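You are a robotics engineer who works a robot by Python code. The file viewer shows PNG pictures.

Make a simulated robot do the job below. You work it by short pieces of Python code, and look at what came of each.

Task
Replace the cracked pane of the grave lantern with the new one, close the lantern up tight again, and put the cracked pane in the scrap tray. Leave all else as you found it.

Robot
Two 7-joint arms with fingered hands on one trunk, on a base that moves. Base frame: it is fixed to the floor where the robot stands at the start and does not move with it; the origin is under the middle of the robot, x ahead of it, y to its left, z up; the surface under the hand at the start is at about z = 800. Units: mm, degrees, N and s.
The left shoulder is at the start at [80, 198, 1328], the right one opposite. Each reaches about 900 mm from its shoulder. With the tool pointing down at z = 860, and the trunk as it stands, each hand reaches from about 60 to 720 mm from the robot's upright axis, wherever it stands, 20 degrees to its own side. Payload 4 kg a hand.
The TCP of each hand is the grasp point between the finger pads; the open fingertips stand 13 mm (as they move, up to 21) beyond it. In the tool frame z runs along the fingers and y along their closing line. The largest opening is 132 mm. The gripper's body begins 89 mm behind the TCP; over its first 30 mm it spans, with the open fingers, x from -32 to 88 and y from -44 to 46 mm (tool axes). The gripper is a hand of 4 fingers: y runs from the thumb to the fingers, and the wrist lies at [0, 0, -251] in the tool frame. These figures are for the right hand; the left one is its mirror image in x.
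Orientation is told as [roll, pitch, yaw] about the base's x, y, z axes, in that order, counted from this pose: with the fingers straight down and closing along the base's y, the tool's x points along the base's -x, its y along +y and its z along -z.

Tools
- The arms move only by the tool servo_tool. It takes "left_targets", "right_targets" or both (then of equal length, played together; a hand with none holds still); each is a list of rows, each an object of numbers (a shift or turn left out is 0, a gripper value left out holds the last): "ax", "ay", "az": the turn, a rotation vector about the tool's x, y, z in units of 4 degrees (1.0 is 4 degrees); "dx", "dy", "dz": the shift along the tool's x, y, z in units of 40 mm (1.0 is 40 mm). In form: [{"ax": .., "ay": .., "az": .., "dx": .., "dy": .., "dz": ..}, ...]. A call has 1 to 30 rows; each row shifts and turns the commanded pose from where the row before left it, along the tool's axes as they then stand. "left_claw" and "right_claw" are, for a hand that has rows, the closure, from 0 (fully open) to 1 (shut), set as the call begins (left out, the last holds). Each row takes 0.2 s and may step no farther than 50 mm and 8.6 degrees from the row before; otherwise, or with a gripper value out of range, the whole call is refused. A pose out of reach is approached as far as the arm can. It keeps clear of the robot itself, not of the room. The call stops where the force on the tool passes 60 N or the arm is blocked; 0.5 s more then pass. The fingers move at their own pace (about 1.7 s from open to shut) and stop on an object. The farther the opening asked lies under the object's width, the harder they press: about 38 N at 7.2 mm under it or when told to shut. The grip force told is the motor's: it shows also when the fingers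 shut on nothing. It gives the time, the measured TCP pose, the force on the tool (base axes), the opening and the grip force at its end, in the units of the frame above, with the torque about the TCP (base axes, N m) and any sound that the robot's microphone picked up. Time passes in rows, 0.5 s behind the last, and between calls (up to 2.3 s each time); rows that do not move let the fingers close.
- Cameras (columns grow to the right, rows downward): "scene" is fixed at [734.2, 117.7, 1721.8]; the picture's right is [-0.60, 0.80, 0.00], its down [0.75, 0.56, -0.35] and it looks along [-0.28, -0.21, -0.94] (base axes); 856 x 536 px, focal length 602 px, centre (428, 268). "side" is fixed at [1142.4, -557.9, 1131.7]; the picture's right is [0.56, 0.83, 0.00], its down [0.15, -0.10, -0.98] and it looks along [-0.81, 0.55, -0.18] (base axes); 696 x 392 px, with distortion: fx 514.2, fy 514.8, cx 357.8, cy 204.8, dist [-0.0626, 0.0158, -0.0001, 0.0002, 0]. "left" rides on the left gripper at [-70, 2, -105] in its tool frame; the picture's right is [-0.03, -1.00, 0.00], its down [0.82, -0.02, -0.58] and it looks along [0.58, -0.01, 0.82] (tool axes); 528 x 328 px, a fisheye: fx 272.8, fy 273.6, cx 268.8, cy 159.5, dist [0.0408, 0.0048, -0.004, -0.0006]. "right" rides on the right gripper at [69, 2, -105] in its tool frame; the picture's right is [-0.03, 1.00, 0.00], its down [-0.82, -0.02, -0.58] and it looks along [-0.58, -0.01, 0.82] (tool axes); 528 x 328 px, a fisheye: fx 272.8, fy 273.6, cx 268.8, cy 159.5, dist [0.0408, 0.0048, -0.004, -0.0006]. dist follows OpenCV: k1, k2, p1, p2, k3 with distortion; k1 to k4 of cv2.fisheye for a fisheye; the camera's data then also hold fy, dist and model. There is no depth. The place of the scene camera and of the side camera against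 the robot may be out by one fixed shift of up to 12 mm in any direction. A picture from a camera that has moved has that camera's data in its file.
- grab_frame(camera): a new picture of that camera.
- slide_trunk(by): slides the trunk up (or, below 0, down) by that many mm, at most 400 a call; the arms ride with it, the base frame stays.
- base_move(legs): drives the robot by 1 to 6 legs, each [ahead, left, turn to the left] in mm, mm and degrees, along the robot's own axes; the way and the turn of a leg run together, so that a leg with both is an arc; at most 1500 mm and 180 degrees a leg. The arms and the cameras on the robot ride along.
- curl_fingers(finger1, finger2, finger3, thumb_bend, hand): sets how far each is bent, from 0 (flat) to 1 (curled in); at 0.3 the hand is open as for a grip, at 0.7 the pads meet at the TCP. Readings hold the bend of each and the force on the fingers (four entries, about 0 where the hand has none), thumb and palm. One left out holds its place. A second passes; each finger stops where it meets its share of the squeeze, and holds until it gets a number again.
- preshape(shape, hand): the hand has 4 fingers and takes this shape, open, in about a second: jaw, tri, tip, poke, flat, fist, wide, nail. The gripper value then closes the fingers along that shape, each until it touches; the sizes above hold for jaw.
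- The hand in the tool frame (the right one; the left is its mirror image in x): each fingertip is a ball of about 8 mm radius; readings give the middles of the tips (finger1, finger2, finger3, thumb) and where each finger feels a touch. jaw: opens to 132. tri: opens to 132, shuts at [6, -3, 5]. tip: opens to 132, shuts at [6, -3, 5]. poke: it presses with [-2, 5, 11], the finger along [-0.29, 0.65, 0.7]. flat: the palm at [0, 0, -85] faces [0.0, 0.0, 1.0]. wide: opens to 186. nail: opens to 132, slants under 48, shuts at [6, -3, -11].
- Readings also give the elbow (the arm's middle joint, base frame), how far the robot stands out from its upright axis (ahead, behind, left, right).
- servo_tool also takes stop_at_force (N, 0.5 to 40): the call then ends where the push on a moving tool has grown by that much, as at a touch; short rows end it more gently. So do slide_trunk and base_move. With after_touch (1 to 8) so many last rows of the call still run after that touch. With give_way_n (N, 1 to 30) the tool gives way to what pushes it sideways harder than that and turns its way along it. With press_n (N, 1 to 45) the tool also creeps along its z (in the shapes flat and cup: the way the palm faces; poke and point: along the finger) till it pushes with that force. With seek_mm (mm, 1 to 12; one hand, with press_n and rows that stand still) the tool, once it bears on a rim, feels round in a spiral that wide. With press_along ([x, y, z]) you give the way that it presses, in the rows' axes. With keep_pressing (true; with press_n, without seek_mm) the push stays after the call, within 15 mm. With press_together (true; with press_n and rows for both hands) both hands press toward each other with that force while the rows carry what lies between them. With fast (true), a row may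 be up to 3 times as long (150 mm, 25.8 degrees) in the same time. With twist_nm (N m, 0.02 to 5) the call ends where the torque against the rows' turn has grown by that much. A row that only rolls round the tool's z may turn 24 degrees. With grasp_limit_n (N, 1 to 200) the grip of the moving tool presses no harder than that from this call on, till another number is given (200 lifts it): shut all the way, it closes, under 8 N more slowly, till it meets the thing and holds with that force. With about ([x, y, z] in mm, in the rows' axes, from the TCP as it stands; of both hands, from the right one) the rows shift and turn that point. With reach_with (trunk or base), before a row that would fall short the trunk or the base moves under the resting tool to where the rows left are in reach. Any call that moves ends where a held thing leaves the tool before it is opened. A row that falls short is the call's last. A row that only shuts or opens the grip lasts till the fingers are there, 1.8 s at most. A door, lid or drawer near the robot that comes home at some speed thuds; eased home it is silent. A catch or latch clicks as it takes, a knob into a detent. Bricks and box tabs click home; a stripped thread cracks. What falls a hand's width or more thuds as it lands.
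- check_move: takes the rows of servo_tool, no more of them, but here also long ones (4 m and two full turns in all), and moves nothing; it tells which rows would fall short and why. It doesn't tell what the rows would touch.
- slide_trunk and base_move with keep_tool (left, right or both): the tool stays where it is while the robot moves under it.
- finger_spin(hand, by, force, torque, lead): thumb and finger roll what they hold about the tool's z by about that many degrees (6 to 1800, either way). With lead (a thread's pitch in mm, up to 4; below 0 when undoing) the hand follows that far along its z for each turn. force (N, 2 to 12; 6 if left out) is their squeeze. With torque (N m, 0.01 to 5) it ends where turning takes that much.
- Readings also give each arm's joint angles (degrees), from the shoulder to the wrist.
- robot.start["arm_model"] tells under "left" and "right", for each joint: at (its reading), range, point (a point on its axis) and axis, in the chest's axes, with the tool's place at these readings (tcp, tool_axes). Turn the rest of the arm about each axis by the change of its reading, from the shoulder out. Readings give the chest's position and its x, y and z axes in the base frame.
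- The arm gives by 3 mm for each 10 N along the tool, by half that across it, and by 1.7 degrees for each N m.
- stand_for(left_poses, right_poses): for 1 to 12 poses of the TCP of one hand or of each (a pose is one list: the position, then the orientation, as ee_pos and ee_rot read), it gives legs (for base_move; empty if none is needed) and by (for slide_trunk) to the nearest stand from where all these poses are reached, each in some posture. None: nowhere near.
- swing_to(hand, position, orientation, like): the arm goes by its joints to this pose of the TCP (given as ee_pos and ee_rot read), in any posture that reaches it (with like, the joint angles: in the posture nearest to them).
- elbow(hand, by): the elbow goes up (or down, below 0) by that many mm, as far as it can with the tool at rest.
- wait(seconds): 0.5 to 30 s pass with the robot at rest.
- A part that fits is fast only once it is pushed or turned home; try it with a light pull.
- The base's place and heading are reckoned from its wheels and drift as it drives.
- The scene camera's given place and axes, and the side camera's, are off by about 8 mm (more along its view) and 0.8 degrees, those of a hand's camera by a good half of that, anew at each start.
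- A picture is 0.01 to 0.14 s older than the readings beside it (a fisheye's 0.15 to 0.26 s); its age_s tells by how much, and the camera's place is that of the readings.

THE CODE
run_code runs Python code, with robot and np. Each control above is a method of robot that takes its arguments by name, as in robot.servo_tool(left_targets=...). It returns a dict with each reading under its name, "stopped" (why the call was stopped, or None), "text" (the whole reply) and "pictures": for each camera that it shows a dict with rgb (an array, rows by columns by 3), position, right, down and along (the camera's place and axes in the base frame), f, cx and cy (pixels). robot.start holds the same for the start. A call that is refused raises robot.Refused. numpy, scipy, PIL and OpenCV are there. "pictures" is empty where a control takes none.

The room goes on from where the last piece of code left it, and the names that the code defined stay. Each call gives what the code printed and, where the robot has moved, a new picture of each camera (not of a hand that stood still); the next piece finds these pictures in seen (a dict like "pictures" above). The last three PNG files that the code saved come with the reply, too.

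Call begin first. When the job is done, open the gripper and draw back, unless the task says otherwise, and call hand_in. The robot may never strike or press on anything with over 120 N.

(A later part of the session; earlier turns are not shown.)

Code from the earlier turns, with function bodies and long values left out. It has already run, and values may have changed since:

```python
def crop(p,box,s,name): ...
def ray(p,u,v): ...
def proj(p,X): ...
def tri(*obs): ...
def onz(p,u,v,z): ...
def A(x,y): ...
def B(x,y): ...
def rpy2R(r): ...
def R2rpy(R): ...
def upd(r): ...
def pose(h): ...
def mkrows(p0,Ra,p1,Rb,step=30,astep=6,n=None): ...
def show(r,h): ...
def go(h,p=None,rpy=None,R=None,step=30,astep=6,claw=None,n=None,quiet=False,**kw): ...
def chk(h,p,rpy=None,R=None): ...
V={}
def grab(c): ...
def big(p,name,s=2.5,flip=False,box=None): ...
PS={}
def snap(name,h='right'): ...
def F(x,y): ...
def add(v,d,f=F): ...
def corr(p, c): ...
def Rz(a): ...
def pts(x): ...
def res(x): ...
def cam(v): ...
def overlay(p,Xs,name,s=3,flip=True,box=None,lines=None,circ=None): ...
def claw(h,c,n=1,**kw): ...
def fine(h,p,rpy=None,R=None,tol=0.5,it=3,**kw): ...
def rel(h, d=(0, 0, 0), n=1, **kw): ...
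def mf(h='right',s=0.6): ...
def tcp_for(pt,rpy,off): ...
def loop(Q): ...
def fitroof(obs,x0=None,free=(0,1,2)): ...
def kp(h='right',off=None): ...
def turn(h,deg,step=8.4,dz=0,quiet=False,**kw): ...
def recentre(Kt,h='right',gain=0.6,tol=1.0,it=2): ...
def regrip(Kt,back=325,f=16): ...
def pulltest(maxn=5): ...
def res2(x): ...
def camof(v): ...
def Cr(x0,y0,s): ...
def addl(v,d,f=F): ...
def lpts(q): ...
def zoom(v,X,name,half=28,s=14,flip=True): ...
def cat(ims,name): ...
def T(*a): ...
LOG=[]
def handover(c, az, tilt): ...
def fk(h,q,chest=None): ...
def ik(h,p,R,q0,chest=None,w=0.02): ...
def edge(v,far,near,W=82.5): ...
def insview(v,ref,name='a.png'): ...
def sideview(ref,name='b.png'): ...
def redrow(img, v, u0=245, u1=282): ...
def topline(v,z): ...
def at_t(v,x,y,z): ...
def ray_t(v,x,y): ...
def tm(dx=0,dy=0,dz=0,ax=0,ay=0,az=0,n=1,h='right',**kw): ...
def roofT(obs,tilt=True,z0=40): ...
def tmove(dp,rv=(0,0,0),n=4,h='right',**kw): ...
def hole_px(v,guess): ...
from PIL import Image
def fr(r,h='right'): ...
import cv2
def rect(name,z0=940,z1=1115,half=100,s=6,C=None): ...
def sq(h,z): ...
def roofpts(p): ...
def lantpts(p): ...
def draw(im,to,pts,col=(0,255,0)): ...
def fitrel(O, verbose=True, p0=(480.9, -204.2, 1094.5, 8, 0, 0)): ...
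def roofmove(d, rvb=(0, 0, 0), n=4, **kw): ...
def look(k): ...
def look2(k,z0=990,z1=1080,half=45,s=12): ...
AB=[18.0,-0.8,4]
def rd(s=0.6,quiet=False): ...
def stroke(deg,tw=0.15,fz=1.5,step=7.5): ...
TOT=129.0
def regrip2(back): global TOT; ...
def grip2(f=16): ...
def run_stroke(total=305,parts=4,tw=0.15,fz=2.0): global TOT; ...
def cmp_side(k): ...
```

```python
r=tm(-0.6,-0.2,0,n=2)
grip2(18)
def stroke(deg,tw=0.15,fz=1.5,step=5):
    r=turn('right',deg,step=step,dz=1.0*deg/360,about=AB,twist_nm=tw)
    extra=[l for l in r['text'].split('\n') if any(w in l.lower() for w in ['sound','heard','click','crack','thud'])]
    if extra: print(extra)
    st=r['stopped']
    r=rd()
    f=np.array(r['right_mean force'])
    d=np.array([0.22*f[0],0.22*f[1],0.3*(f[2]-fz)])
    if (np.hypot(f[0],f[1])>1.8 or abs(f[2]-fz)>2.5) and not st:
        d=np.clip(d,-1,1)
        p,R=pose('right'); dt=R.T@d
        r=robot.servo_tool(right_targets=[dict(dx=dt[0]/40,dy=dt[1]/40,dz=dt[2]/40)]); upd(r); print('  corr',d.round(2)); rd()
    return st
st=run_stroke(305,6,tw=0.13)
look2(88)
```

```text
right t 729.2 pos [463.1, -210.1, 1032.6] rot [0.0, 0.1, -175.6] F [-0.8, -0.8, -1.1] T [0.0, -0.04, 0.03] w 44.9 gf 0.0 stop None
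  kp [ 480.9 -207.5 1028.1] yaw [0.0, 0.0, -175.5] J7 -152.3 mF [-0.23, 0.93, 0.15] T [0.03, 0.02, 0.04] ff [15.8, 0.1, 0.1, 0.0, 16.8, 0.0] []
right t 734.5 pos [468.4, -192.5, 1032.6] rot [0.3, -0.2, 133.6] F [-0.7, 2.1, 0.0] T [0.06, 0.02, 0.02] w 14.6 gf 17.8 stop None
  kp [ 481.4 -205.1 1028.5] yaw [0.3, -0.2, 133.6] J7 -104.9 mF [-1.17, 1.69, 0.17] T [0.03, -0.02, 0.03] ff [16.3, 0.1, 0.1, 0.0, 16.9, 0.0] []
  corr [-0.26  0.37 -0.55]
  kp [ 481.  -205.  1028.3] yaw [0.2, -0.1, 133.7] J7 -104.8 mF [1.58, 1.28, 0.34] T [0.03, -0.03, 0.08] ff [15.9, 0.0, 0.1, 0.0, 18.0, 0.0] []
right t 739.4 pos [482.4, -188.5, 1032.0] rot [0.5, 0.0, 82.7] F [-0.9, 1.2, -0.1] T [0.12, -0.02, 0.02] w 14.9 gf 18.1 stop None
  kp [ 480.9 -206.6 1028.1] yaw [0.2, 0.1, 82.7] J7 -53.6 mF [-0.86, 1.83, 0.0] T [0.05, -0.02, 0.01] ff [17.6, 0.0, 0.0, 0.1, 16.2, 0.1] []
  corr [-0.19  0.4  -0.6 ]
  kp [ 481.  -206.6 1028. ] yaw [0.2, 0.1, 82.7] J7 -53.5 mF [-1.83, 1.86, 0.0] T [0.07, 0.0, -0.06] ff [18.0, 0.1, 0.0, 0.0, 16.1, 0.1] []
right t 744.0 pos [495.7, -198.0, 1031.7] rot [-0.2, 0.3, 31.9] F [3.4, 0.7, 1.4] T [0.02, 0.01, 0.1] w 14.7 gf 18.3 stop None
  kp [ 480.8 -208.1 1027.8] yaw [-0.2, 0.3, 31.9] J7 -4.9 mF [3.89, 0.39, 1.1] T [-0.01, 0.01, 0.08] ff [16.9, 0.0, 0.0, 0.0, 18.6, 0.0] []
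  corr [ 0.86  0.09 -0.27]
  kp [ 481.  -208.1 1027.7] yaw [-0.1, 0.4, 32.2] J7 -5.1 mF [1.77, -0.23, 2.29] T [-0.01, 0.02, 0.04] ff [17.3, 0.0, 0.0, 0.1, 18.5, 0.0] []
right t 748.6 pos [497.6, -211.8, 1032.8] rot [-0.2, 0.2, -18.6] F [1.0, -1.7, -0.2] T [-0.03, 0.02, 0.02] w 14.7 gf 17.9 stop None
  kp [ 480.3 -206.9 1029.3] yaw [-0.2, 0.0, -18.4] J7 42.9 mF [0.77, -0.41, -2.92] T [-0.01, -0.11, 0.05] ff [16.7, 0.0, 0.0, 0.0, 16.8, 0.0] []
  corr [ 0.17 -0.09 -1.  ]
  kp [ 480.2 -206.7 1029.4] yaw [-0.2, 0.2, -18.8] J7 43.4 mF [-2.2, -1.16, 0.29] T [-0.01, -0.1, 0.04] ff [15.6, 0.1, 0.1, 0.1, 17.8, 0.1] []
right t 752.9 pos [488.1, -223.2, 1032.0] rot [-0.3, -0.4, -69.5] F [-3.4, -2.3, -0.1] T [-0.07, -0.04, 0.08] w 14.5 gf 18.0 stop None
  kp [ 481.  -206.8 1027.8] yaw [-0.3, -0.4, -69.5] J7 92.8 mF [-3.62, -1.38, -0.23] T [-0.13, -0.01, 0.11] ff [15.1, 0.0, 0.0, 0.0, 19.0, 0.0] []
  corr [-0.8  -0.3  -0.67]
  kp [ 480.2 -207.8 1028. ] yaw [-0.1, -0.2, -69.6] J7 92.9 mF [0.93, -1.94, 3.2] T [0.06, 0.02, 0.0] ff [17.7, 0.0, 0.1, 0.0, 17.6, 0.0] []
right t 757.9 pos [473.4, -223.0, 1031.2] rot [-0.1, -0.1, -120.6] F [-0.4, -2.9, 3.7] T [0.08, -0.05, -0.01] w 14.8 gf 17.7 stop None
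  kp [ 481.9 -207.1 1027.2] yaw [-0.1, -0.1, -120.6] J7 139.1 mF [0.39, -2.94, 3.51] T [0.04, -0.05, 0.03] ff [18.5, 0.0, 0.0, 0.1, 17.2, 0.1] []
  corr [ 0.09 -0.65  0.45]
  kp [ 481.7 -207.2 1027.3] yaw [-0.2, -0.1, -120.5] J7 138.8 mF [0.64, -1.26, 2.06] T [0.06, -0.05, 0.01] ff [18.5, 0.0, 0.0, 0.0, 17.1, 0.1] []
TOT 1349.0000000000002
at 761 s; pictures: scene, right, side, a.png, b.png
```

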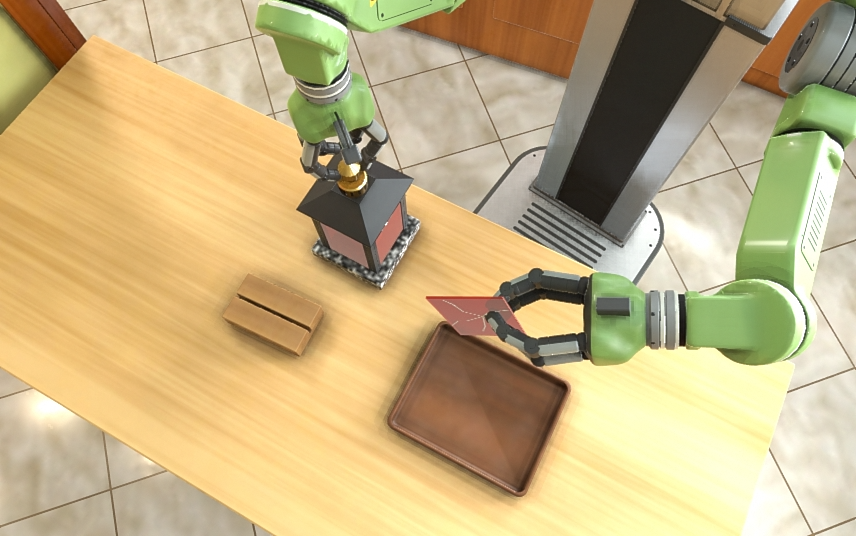

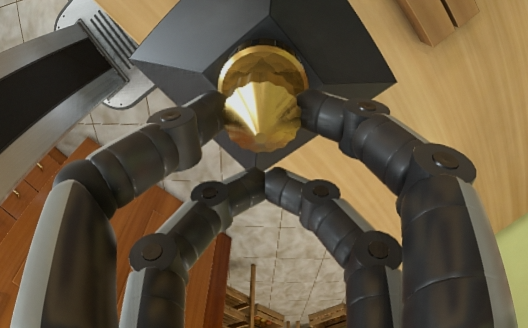

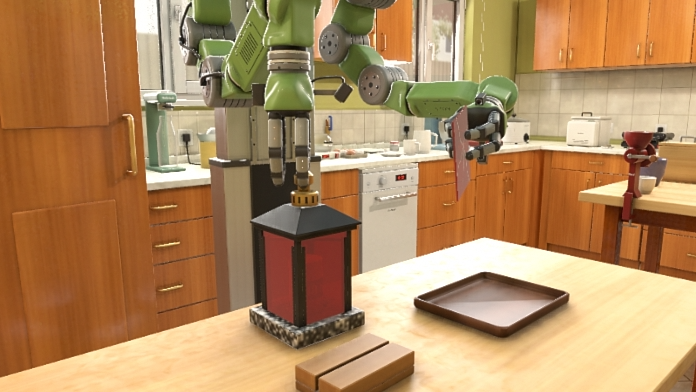

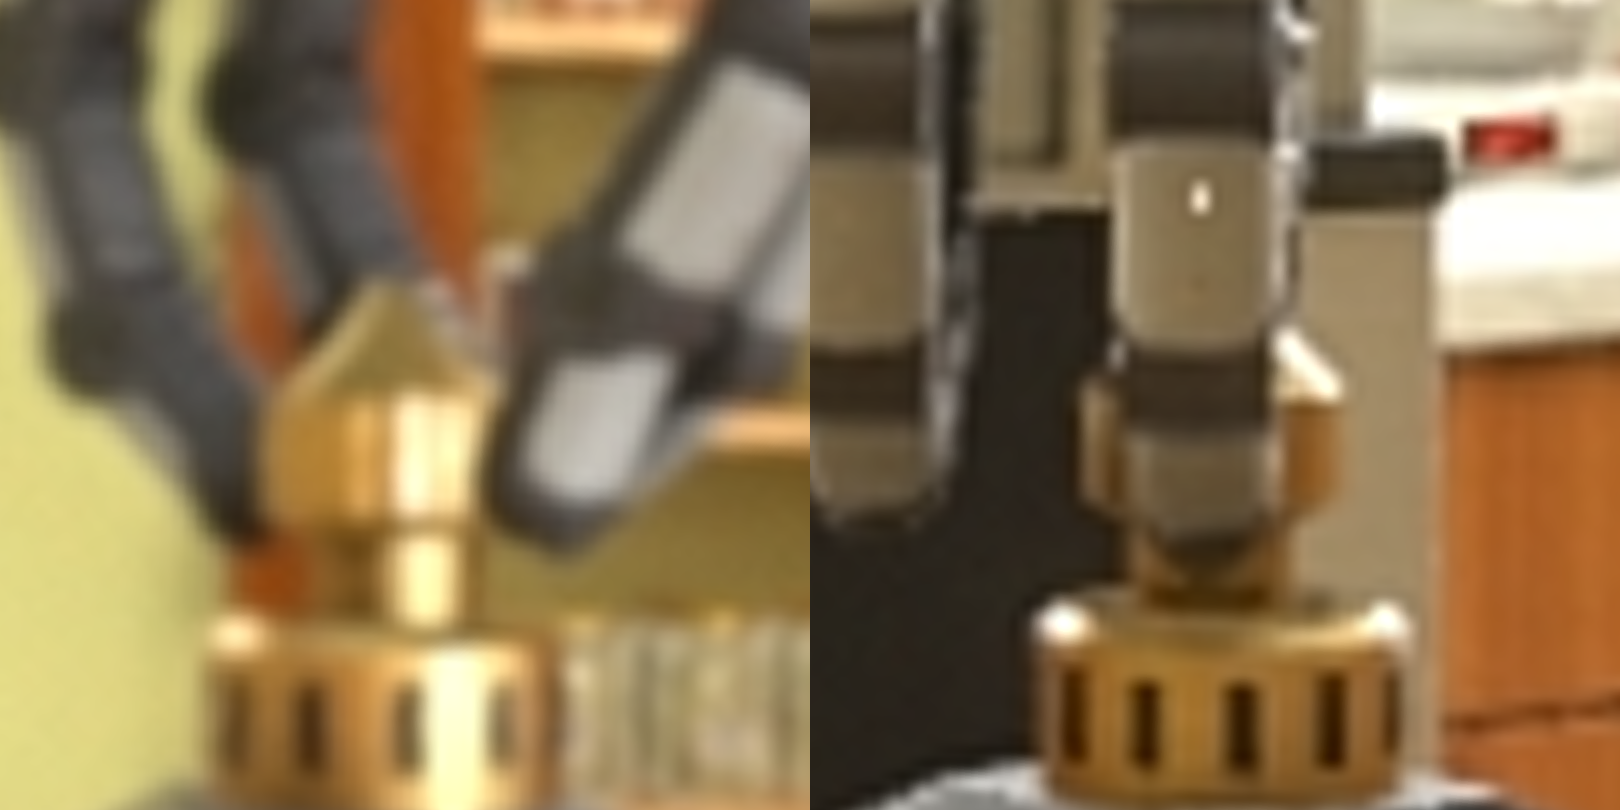

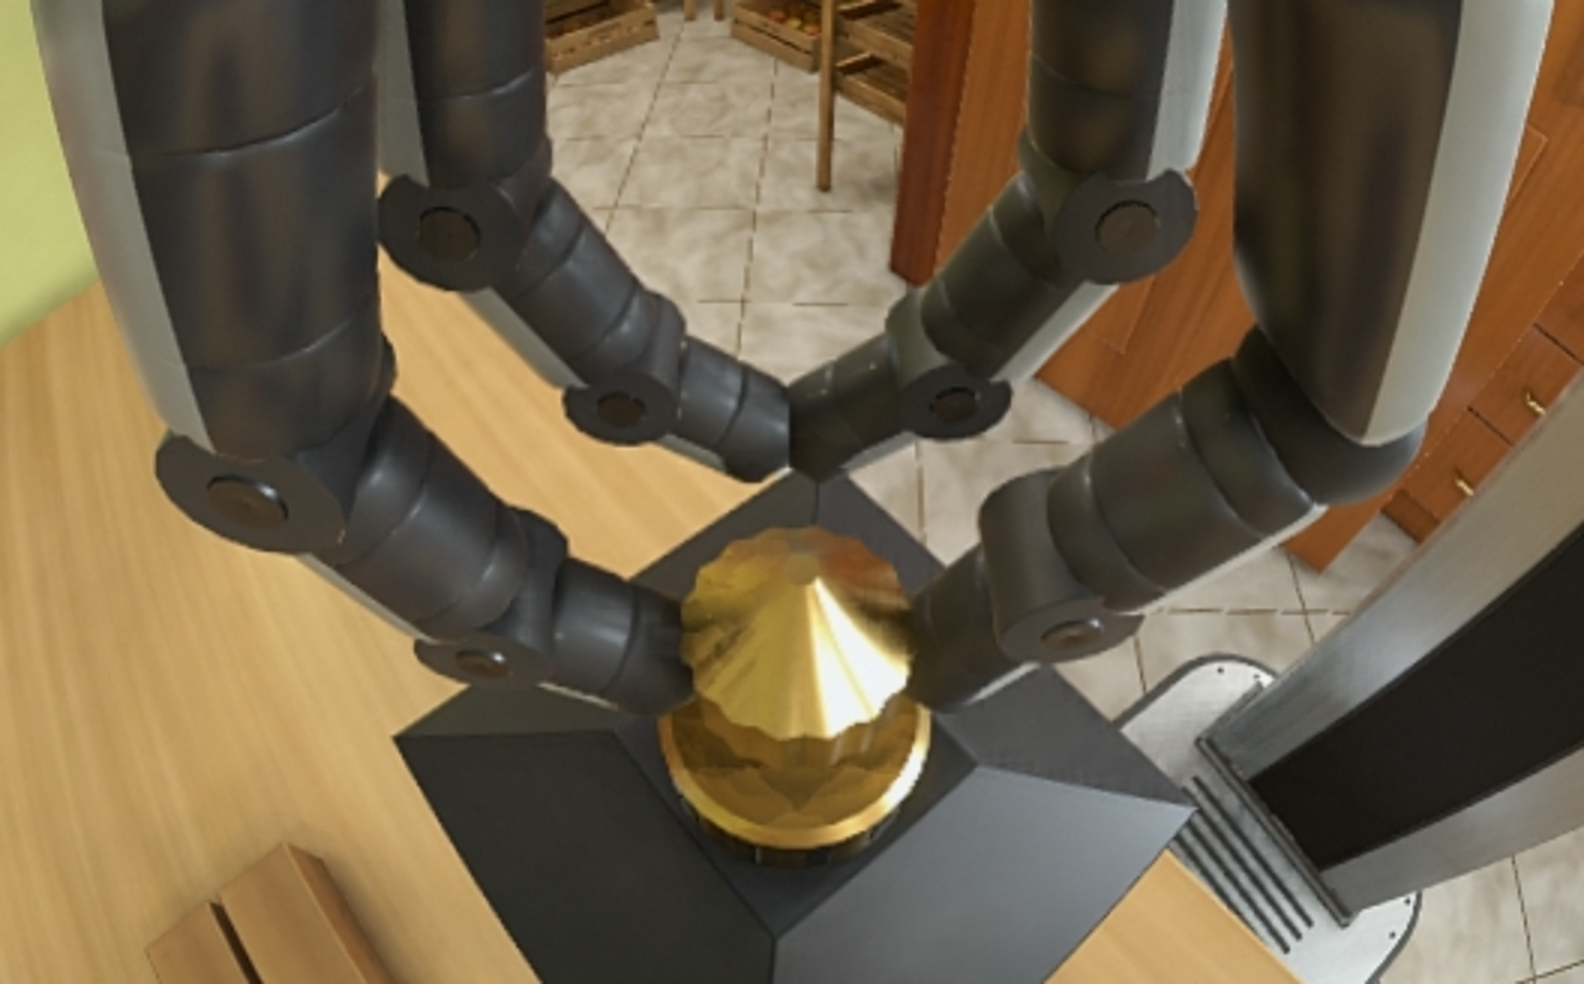

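```python
KZ0=1027.3+1.25*TOT/360
regrip2(230)
grip2(18)
def tq(n=2):
    Ts=[];Fs=[]
    for i in range(n):
        r=robot.wait(seconds=0.5); upd(r); Ts.append(r['right_wrist_torque']); Fs.append(r['right_mean force'])
    p,R=pose('right'); T_=np.mean(Ts,0); F_=np.mean(Fs,0)
    tk=T_-np.cross(R@np.array(AB)/1000,F_)
    return tk[2],F_,r
def sounds(r): return [l for l in r['text'].split('\n') if any(w in l.lower() for w in ['sound','heard','click','crack','thud'])]
def fine(deg,tw=0.12,step=3.0):
    global TOT
    y0=R2rpy(pose('right')[1])[2]
    r=turn('right',deg,step=step,dz=1.0*deg/360,about=AB,twist_nm=tw,quiet=True)
    st=r['stopped']; s=sounds(r); T0=r['right_wrist_torque'][2]
    t,F_,r=tq()
    y1=R2rpy(pose('right')[1])[2]; TOT+=(y0-y1+20)%360-20
    print('TOT %.1f yaw %.1f Tend %.2f Tk %.3f'%(TOT,y1,T0,t),F_.round(1),r['right_finger forces'],st,s)
    return t,F_,st
for i in range(12):
    t,F_,st=fine(15)
    if st or t>0.1: break
    if np.hypot(F_[0],F_[1])>2.2 or abs(F_[2]-1.5)>3:
        d=np.clip(np.array([0.2*F_[0],0.2*F_[1],0.3*(F_[2]-1.5)]),-1,1); p,R=pose('right'); dt=R.T@d
        r=robot.servo_tool(right_targets=[dict(dx=dt[0]/40,dy=dt[1]/40,dz=dt[2]/40)]); upd(r)
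look2(89)
```

```text
before grip [ 484.1 -207.1 1027.7] [0.1, 0.0, 109.9] [-1.1, -25.5, 88.1, 45.8, 126.7, 139.1, -71.9]
  kp [ 482.5 -207.1 1026.6] yaw [0.2, 0.0, 109.8] J7 -71.9 mF [-1.16, -0.61, -0.06] T [0.03, 0.0, -0.05] ff [15.7, 0.0, 0.1, 0.0, 14.4, 0.1] []
TOT 1363.9 yaw 94.9 Tend 0.01 Tk 0.037 [-1.  -2.3 -0. ] [15.7, 0.0, 0.1, 0.0, 14.7, 0.0] None []
TOT 1379.0 yaw 79.8 Tend 0.00 Tk -0.016 [-1.4 -0.7  0. ] [16.3, 0.0, 0.1, 0.0, 14.4, 0.1] None []
TOT 1394.2 yaw 64.6 Tend 0.06 Tk 0.029 [-0.1 -2.5  0.2] [15.4, 0.0, 0.1, 0.0, 16.1, 0.0] None []
TOT 1408.9 yaw 49.9 Tend 0.00 Tk 0.031 [-2.4 -0.3 -0.1] [16.8, 0.0, 0.1, 0.0, 14.9, 0.1] None []
TOT 1424.0 yaw 34.8 Tend 0.00 Tk -0.003 [-1.   1.5  1. ] [16.6, 0.0, 0.1, 0.0, 14.8, 0.0] None []
TOT 1439.3 yaw 19.5 Tend 0.01 Tk 0.018 [-1.2  0.   2.4] [16.5, 0.0, 0.0, 0.0, 15.7, 0.1] None []
TOT 1454.3 yaw 4.5 Tend 0.06 Tk 0.069 [-3.2 -0.5  2.8] [16.7, 0.0, 0.0, 0.1, 16.3, 0.0] None []
TOT 1468.8 yaw -10.0 Tend 0.04 Tk 0.061 [-0.5  1.8  0.1] [16.8, 0.0, 0.0, 0.1, 14.6, 0.0] None []
TOT 1484.1 yaw -25.3 Tend 0.10 Tk 0.103 [-4.3  1.7  0. ] [16.7, 0.0, 0.1, 0.1, 16.1, 0.1] None []
at 799 s; pictures: scene, right, side, a.png, b.png
```

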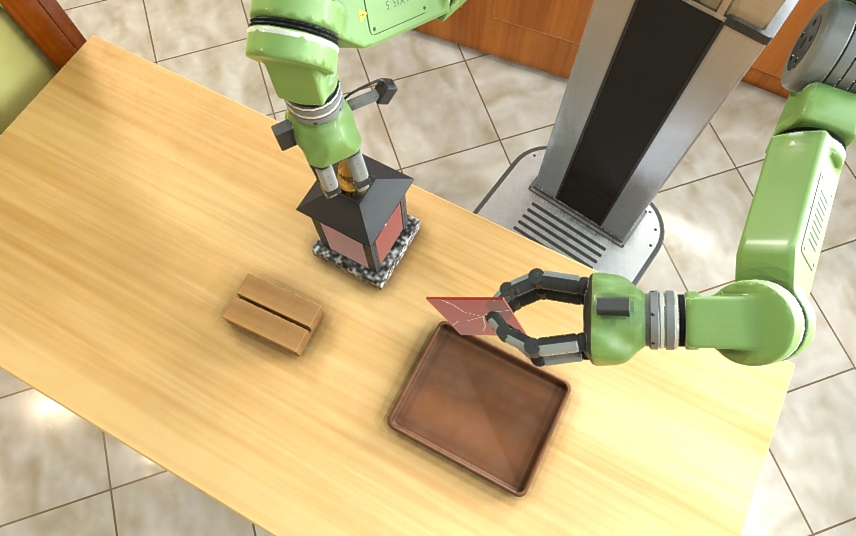

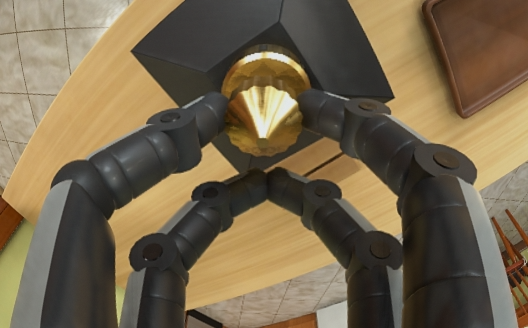

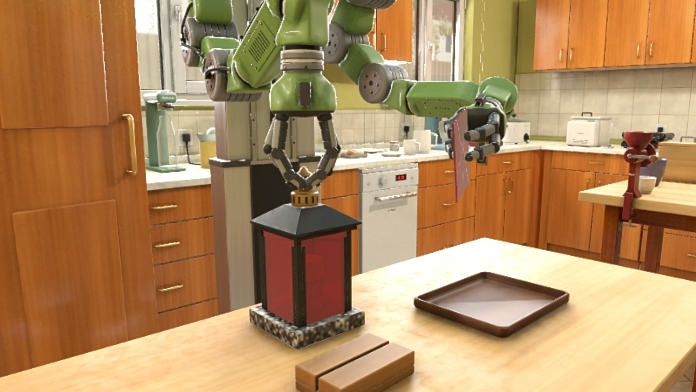

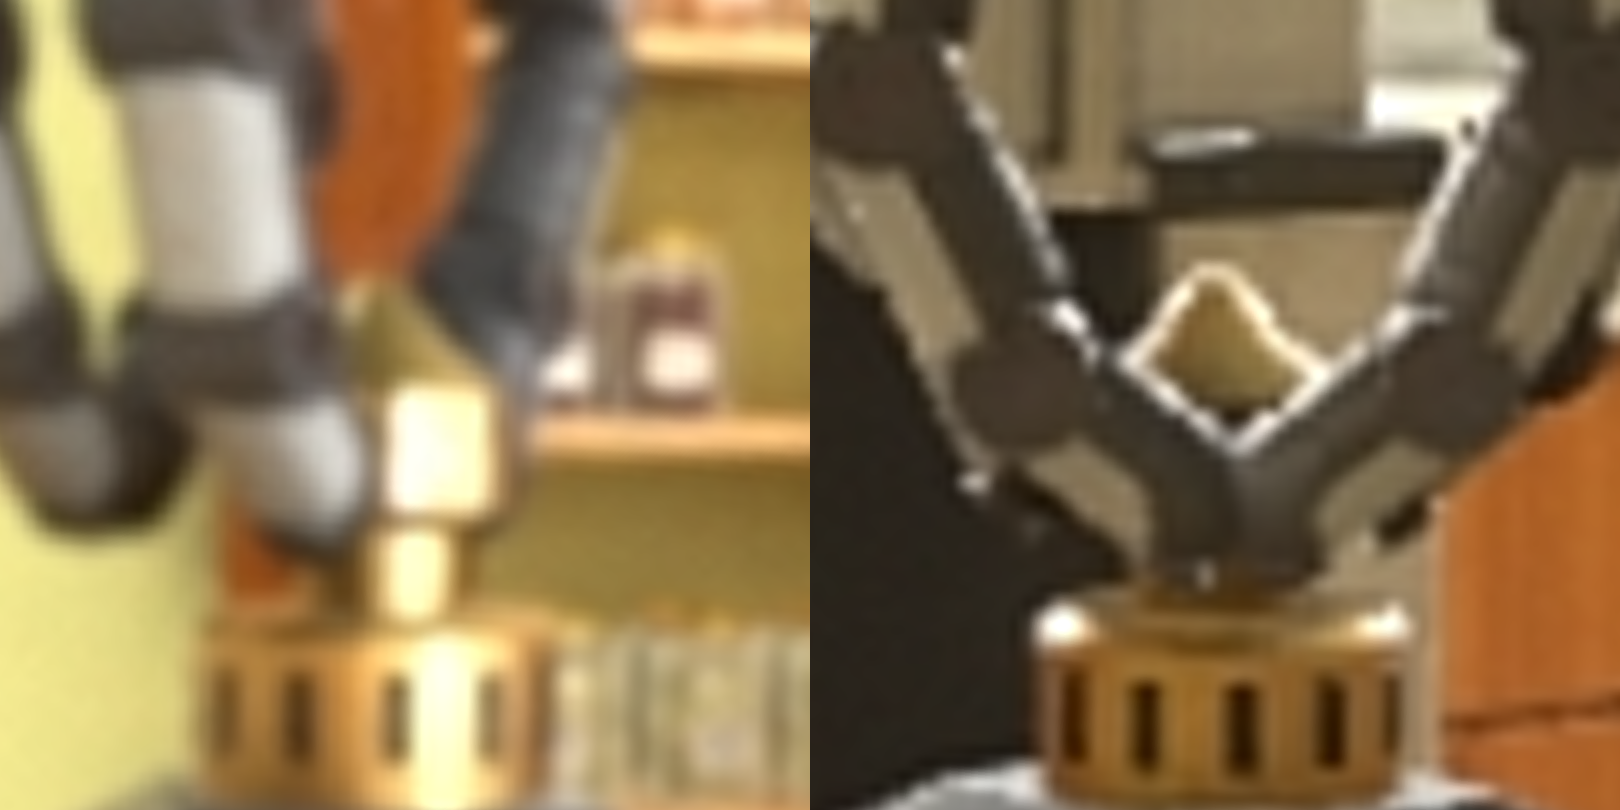

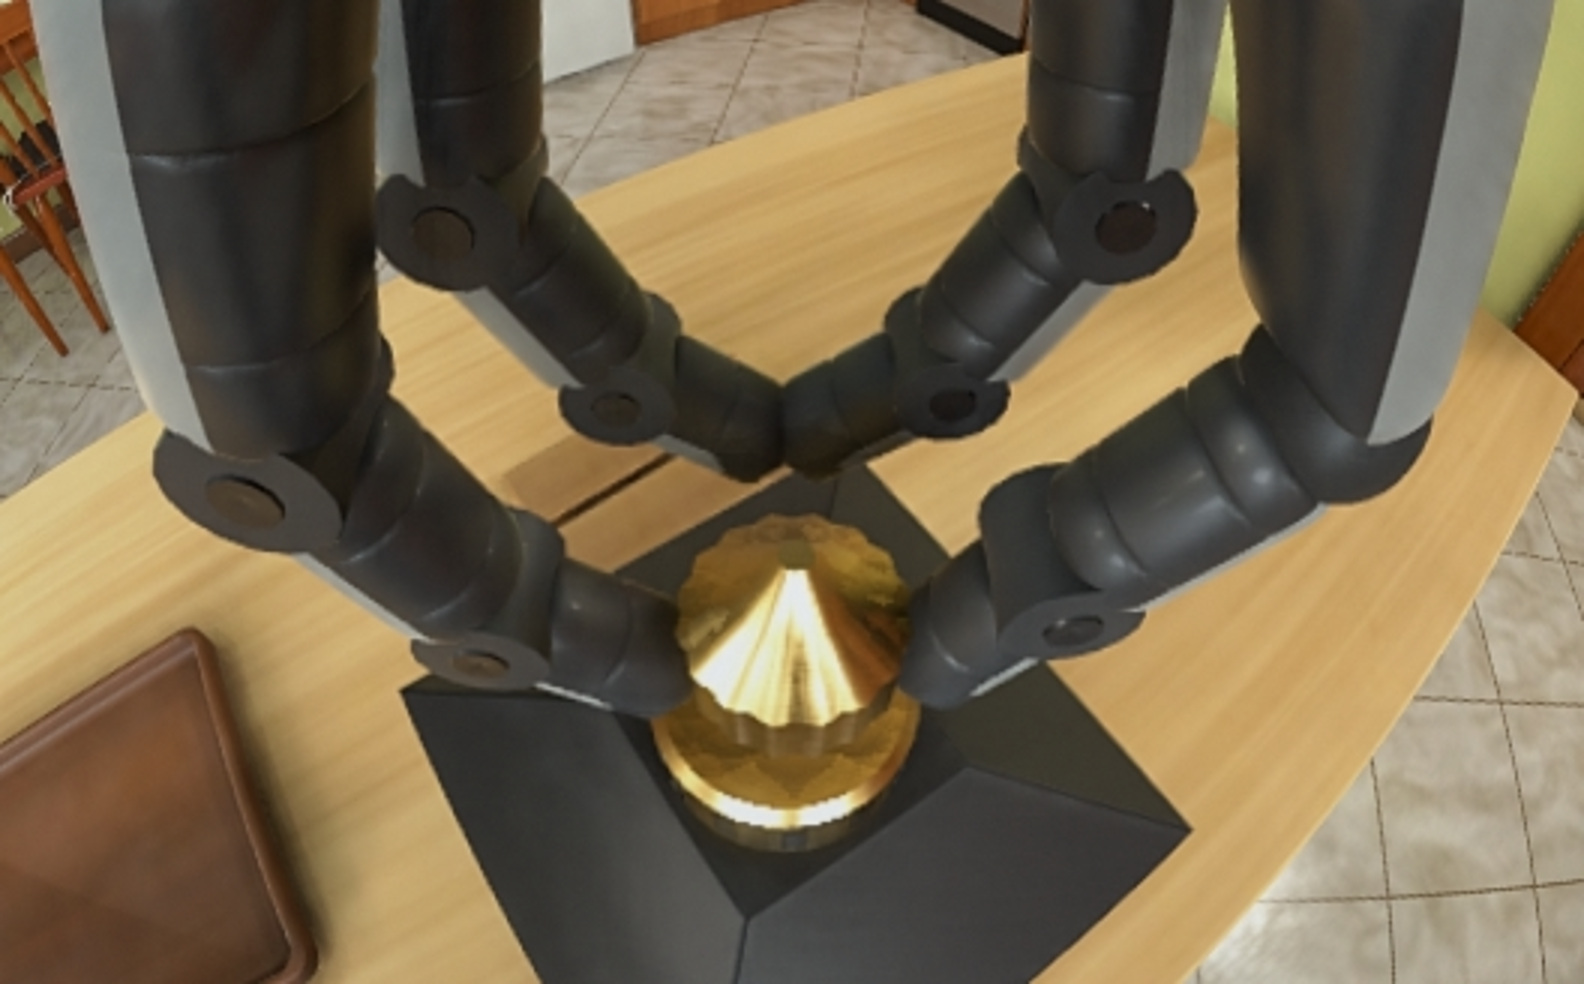

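```python
base0=V['side89']['rgb'][300:350,245:370].astype(np.float32).mean(2)
def lant_shift():
    a=grab('side')['rgb'][300:350,245:370].astype(np.float32).mean(2)
    (dx,dy),c=cv2.phaseCorrelate(base0[8:45,20:105].copy(),a[8:45,20:105].copy())
    return round(dx,2),round(dy,2)
def ease(F_,fz=3.0):
    d=np.clip(np.array([0.2*F_[0],0.2*F_[1],0.3*(F_[2]-fz)]),-1,1); p,R=pose('right'); dt=R.T@d
    r=robot.servo_tool(right_targets=[dict(dx=dt[0]/40,dy=dt[1]/40,dz=dt[2]/40)]); upd(r)
ease(F_); t,F_,r=tq(3); print(t,F_)
for i in range(5):
    t,F_,st=fine(8,tw=0.12,step=2)
    ls=lant_shift(); print('   lantern shift px',ls)
    if st or t>0.19 or abs(ls[0])>0.6: break
    if np.hypot(F_[0],F_[1])>2.2 or abs(F_[2]-3)>3: ease(F_)
look2(90)
```

```text
0.09010340161923419 [-0.05  2.63  0.45]
TOT 1492.0 yaw -33.2 Tend 0.14 Tk 0.107 [ 0.4 -0.4  2.1] [16.7, 0.0, 0.0, 0.0, 16.2, 0.0] None []
   lantern shift px (-0.04, -0.0)
TOT 1500.0 yaw -41.2 Tend 0.15 Tk 0.171 [-1.   1.3 -0.2] [16.9, 0.1, 0.1, 0.0, 15.7, 0.1] None []
   lantern shift px (-0.04, 0.02)
TOT 1507.7 yaw -48.9 Tend 0.12 Tk 0.166 [-1.7  1.5  3.3] [17.5, 0.1, 0.0, 0.0, 16.6, 0.0] None []
   lantern shift px (-0.05, 0.02)
TOT 1515.7 yaw -56.9 Tend 0.19 Tk 0.216 [0.5 0.8 3.3] [17.8, 0.0, 0.0, 0.1, 16.5, 0.0] None []
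   lantern shift px (-0.06, 0.02)
at 813 s; pictures: scene, right, side, a.png, b.png
```

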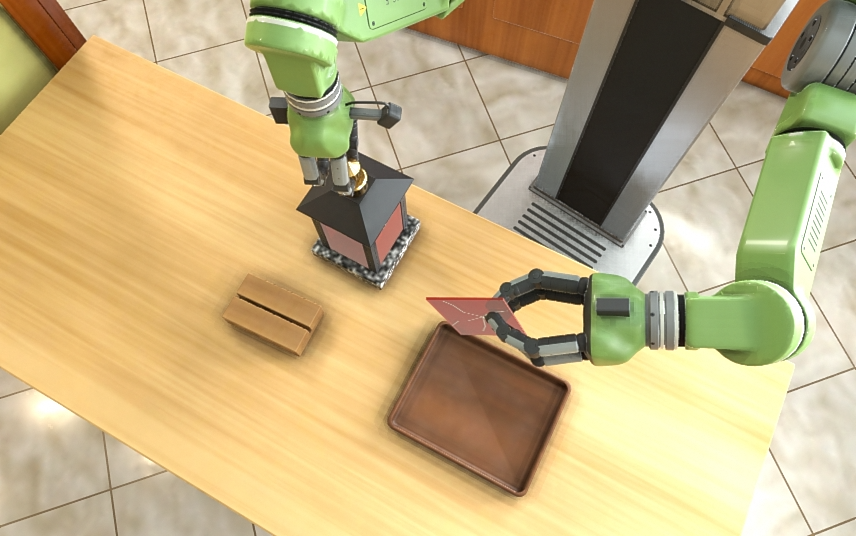

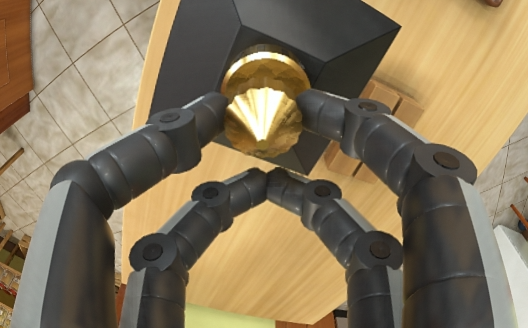

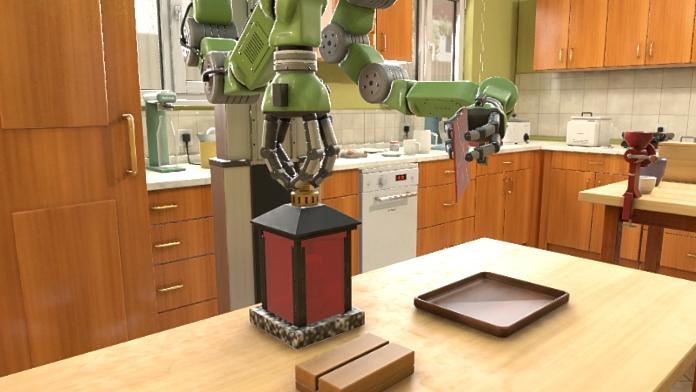

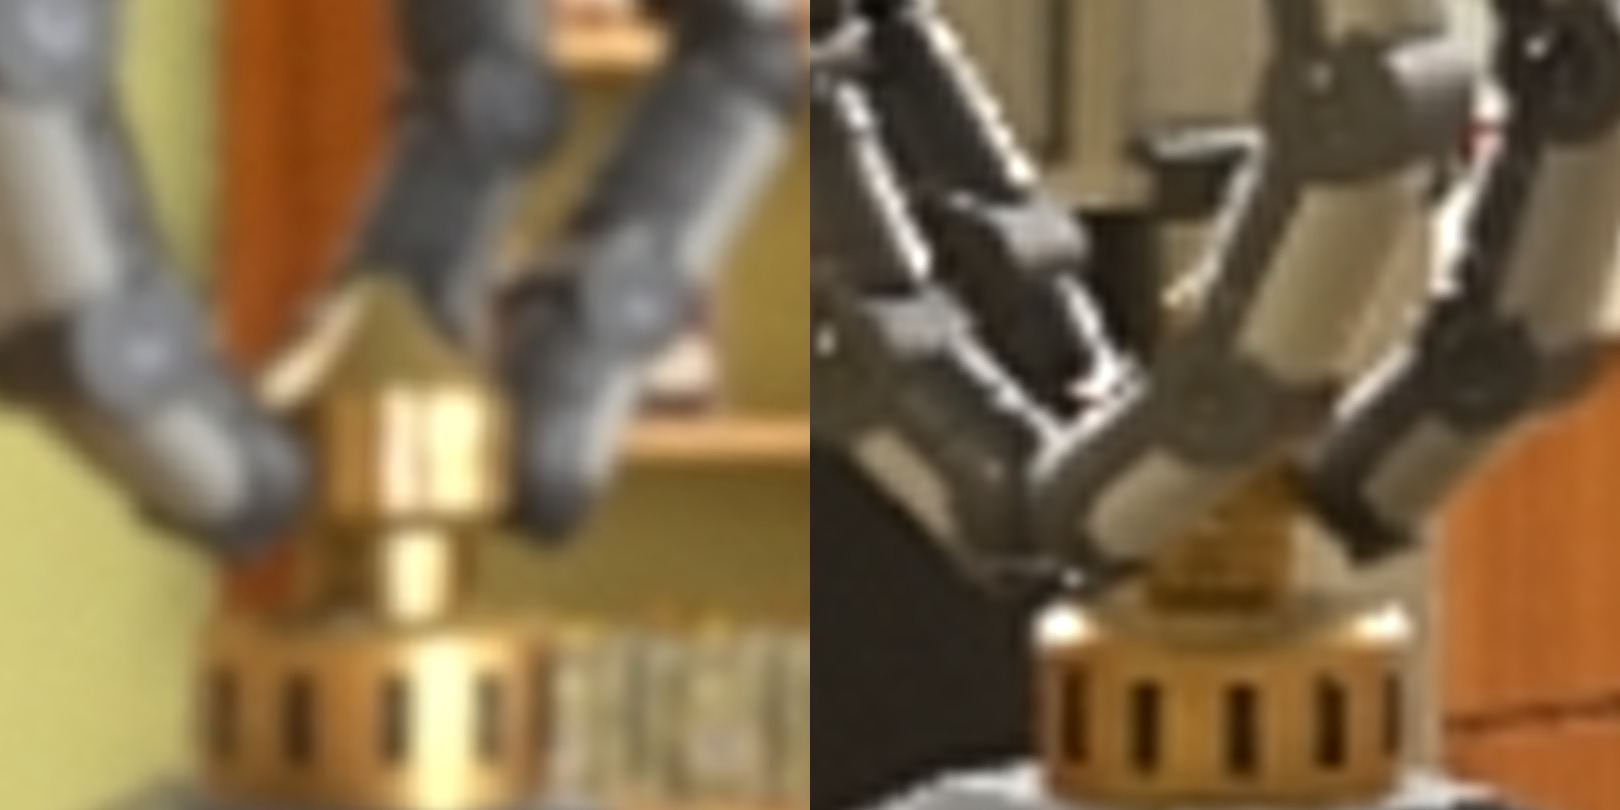

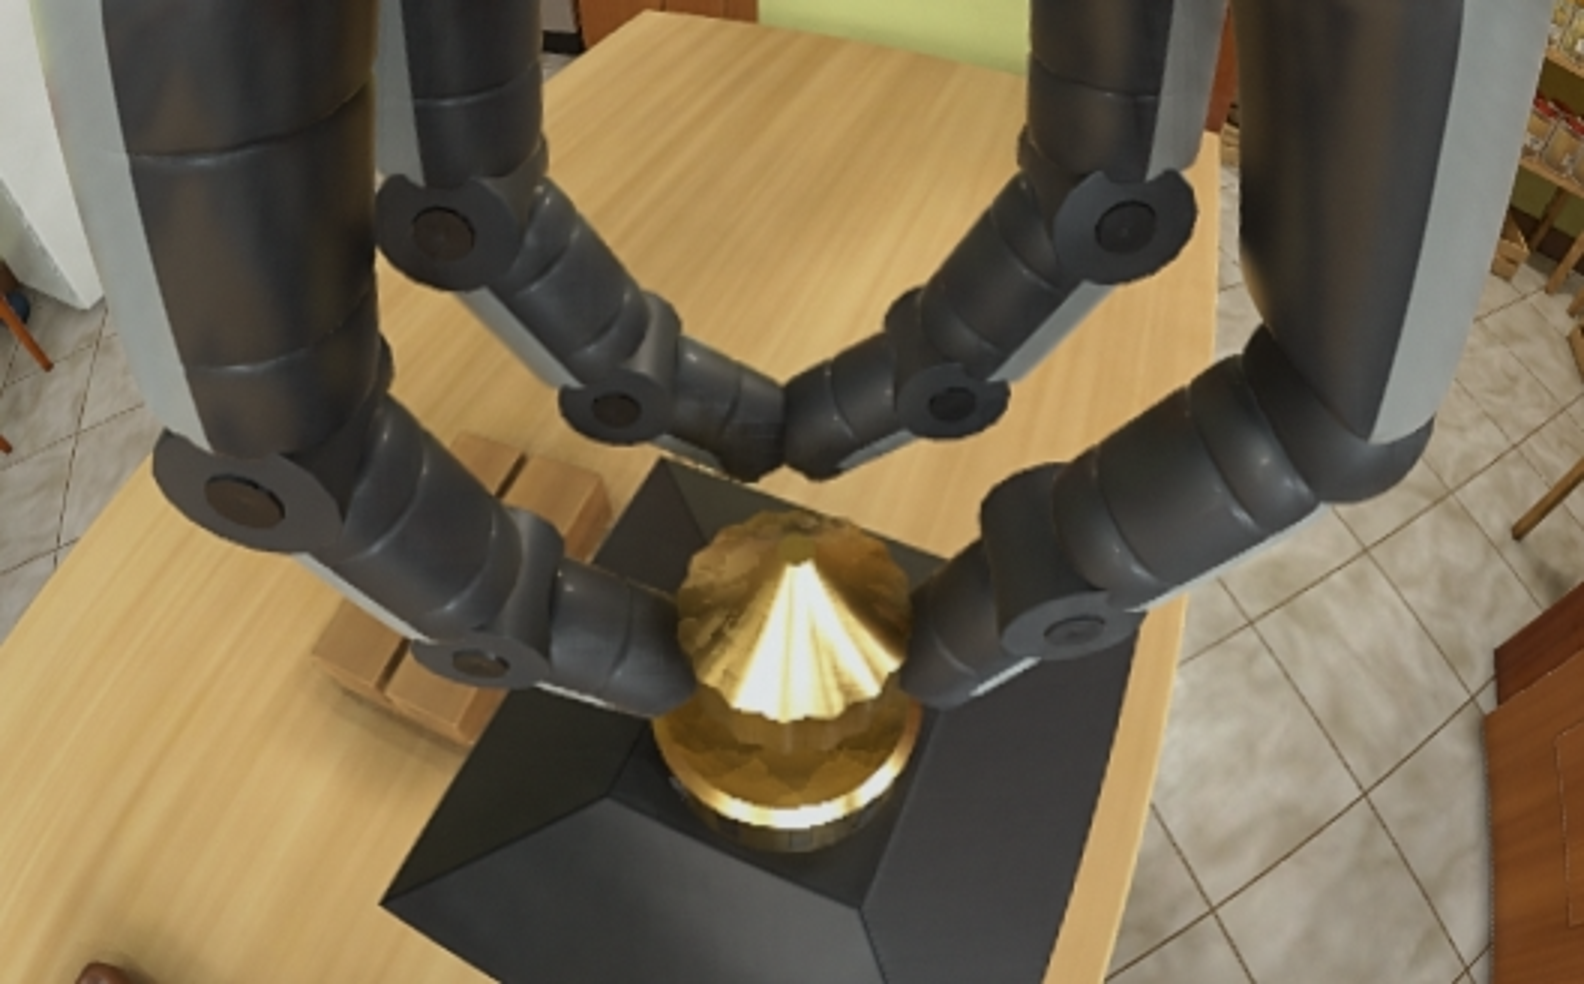

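```python
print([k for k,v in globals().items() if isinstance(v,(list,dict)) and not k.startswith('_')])
print(list(V.keys()))
for k in list(PS.keys())[:30]:
    p=PS[k]
    try: print(k,np.round(p[0],1),np.round(R2rpy(p[1]),1))
    except Exception as e: print(k,type(p))
```

```text
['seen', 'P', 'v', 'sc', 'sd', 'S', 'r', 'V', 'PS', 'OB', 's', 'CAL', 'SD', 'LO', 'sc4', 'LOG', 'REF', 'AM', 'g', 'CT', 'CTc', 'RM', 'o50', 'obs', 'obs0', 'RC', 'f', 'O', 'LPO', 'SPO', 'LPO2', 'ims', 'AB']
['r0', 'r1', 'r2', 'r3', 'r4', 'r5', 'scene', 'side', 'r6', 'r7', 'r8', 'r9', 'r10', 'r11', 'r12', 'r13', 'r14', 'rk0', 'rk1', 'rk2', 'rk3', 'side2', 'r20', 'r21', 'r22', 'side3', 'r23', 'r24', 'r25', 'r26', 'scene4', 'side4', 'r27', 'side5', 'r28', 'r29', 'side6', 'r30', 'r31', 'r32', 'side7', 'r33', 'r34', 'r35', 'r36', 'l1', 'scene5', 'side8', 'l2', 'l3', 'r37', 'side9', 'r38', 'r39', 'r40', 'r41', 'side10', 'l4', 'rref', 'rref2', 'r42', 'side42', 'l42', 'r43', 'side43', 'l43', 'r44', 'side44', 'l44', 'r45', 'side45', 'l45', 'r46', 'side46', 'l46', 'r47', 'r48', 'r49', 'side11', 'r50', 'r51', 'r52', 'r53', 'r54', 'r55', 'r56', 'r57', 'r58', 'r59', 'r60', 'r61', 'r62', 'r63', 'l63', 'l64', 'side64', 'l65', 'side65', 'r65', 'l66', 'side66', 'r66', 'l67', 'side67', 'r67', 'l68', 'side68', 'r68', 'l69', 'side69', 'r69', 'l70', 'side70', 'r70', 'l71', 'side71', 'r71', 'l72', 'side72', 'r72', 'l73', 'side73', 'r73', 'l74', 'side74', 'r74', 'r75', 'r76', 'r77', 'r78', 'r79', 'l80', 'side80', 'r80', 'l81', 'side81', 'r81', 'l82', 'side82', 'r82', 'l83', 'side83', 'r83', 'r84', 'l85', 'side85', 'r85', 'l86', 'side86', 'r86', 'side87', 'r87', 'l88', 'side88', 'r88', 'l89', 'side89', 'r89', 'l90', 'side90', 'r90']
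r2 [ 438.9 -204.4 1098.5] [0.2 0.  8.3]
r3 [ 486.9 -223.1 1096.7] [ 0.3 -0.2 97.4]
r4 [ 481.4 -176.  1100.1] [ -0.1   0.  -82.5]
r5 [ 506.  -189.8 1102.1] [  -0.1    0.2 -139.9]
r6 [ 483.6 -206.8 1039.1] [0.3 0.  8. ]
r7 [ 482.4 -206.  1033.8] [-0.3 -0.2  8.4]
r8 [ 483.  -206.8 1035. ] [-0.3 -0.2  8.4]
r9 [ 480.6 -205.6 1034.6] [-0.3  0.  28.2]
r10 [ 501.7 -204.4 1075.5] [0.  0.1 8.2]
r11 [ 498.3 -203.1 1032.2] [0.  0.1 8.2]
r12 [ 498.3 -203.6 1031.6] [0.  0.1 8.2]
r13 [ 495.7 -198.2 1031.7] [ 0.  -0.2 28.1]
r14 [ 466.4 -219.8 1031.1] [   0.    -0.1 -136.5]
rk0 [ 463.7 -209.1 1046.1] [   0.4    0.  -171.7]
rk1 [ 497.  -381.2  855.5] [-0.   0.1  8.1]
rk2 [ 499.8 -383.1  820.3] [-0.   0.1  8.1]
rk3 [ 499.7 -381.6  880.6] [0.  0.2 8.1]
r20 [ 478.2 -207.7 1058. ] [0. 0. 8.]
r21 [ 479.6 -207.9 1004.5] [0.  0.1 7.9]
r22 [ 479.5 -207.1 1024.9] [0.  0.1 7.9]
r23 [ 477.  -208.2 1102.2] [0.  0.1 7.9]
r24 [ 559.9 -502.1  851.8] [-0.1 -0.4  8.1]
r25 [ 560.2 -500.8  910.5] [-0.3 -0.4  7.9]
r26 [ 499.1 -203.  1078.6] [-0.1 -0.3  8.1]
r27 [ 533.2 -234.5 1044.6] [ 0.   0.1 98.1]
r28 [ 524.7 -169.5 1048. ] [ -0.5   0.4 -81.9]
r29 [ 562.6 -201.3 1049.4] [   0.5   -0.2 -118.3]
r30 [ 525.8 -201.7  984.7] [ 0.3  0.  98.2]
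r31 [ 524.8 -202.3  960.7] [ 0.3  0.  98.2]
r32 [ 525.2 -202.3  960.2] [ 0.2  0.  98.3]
at 813 s; pictures: none, as the robot has not moved
```

```python
print(type(LOG),len(LOG))
for l in (LOG if isinstance(LOG,list) else LOG.items()): print(l)
ims=[]
for k in ['r7','r8','r9','r11','r12','r13']:
    a=V[k]['rgb'][::-1,::-1]
    ims.append(cv2.resize(a[120:300,180:350],None,fx=3,fy=3,interpolation=cv2.INTER_CUBIC))
Image.fromarray(np.vstack([np.hstack(ims[:3]),np.hstack(ims[3:])])).save('/tmp/a.png')
```

```text
<class 'list'> 11
(array([ 525.4, -201.1,  963.8]), [-0.7, -0.11, -1.13])
(array([ 526.5, -201.4,  968.7]), [-0.5, -0.48, -1.11])
(array([ 526.7, -201.9,  975.1]), [-0.71, 0.07, -0.6])
(array([ 526.5, -200.4, 1002. ]), [-0.08, -0.07, -0.98])
(array([ 524.9, -201.9, 1025.5]), [0.02, -0.13, -0.94])
(array([ 524.8, -201.9, 1050.6]), [-0.05, 0.01, -0.97])
(array([ 527.1, -202.7, 1070.8]), [-0.47, 0.38, -0.54])
(array([ 525.7, -202.8, 1082.3]), [0.23, 0.48, -0.55])
(array([ 525.7, -202.8, 1093.6]), [0.19, 0.4, -0.97])
(array([ 527.3, -202.5, 1105.1]), [-0.22, 0.3, -0.85])
(array([ 527. , -202.7, 1113.3]), [0.05, -0.16, -0.6])
at 813 s; pictures: a.png
```

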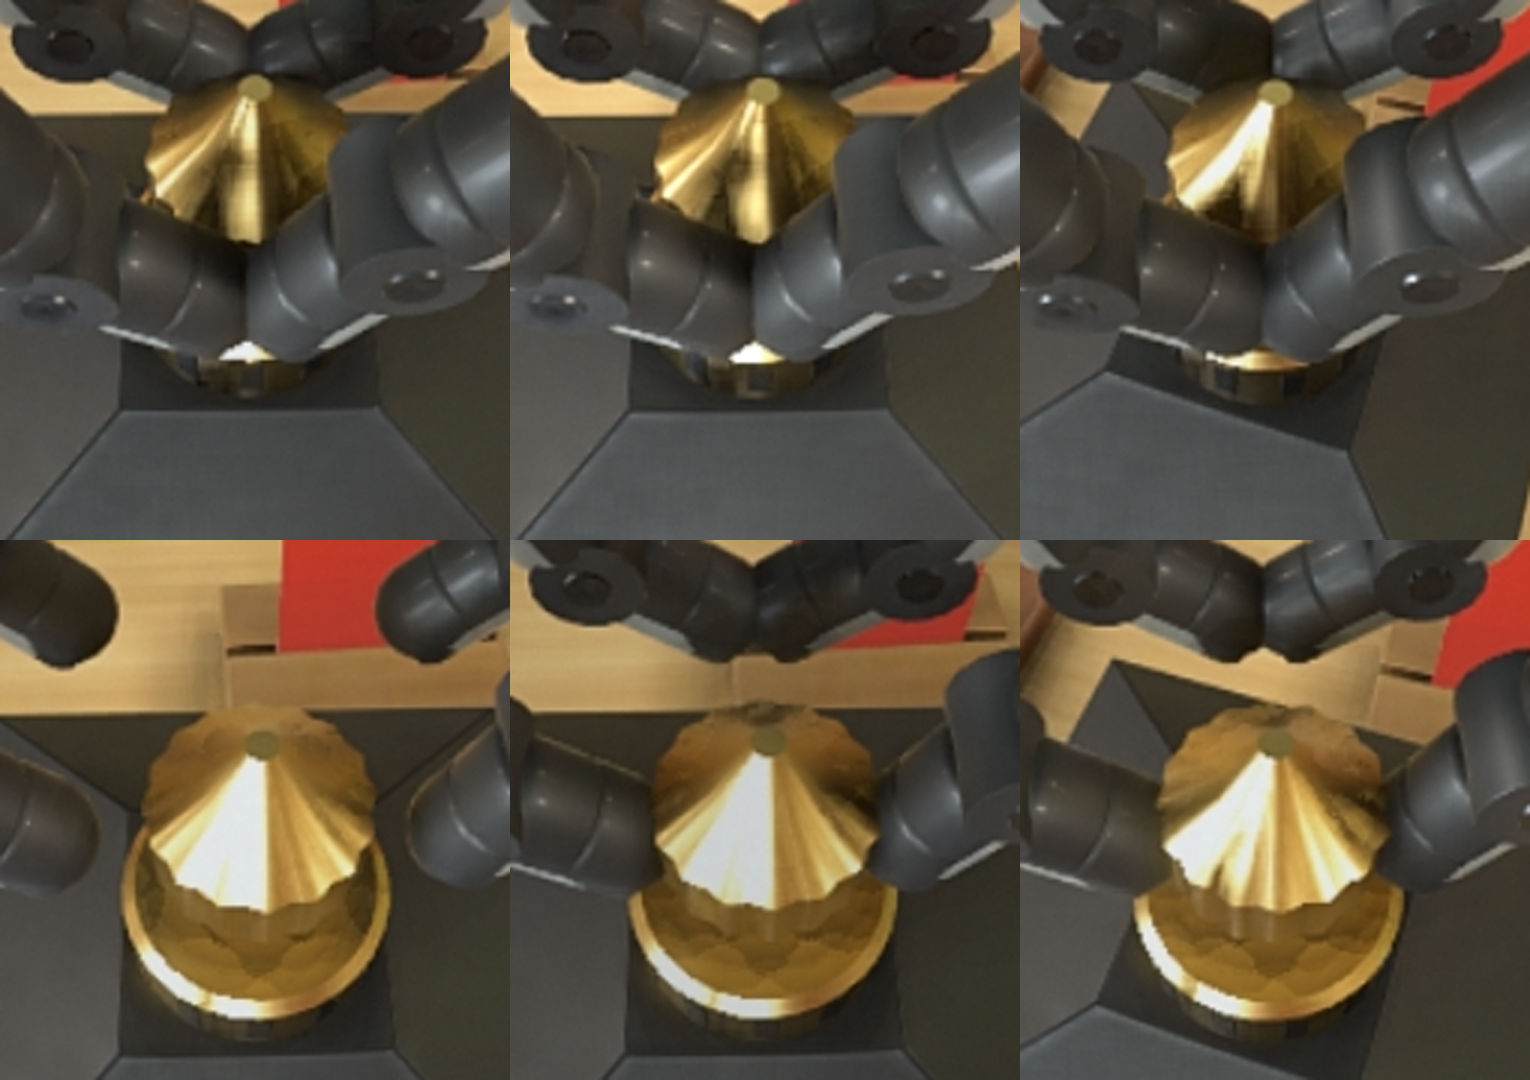

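```python
for i in range(4):
    t,F_,st=fine(8,tw=0.12,step=2)
    ls=lant_shift(); print('   lantern shift px',ls)
    if st or t>0.265 or abs(ls[0])>0.6: break
    if np.hypot(F_[0],F_[1])>2.2 or abs(F_[2]-3)>3: ease(F_)
t,F_,r=tq(4); print(t,F_)
look2(91)
```

```text
TOT 1523.8 yaw -65.0 Tend 0.19 Tk 0.191 [1.9 0.6 2.1] [17.9, 0.1, 0.1, 0.0, 16.1, 0.0] None []
   lantern shift px (-0.1, -0.02)
TOT 1531.8 yaw -73.0 Tend 0.21 Tk 0.238 [0.5 2.5 1.9] [18.0, 0.0, 0.0, 0.0, 16.6, 0.0] None []
   lantern shift px (-0.11, 0.01)
TOT 1540.0 yaw -81.2 Tend 0.17 Tk 0.147 [0.1 2.9 2. ] [17.2, 0.0, 0.0, 0.0, 14.7, 0.0] None []
   lantern shift px (-0.11, -0.01)
TOT 1548.0 yaw -89.2 Tend 0.04 Tk 0.111 [4.7 6.1 1.5] [19.2, 0.0, 0.0, 0.0, 12.0, 0.1] None []
   lantern shift px (-0.32, -0.08)
0.042808227056466364 [1.53 5.07 3.56]
at 827 s; pictures: scene, right, side, a.png, b.png
```

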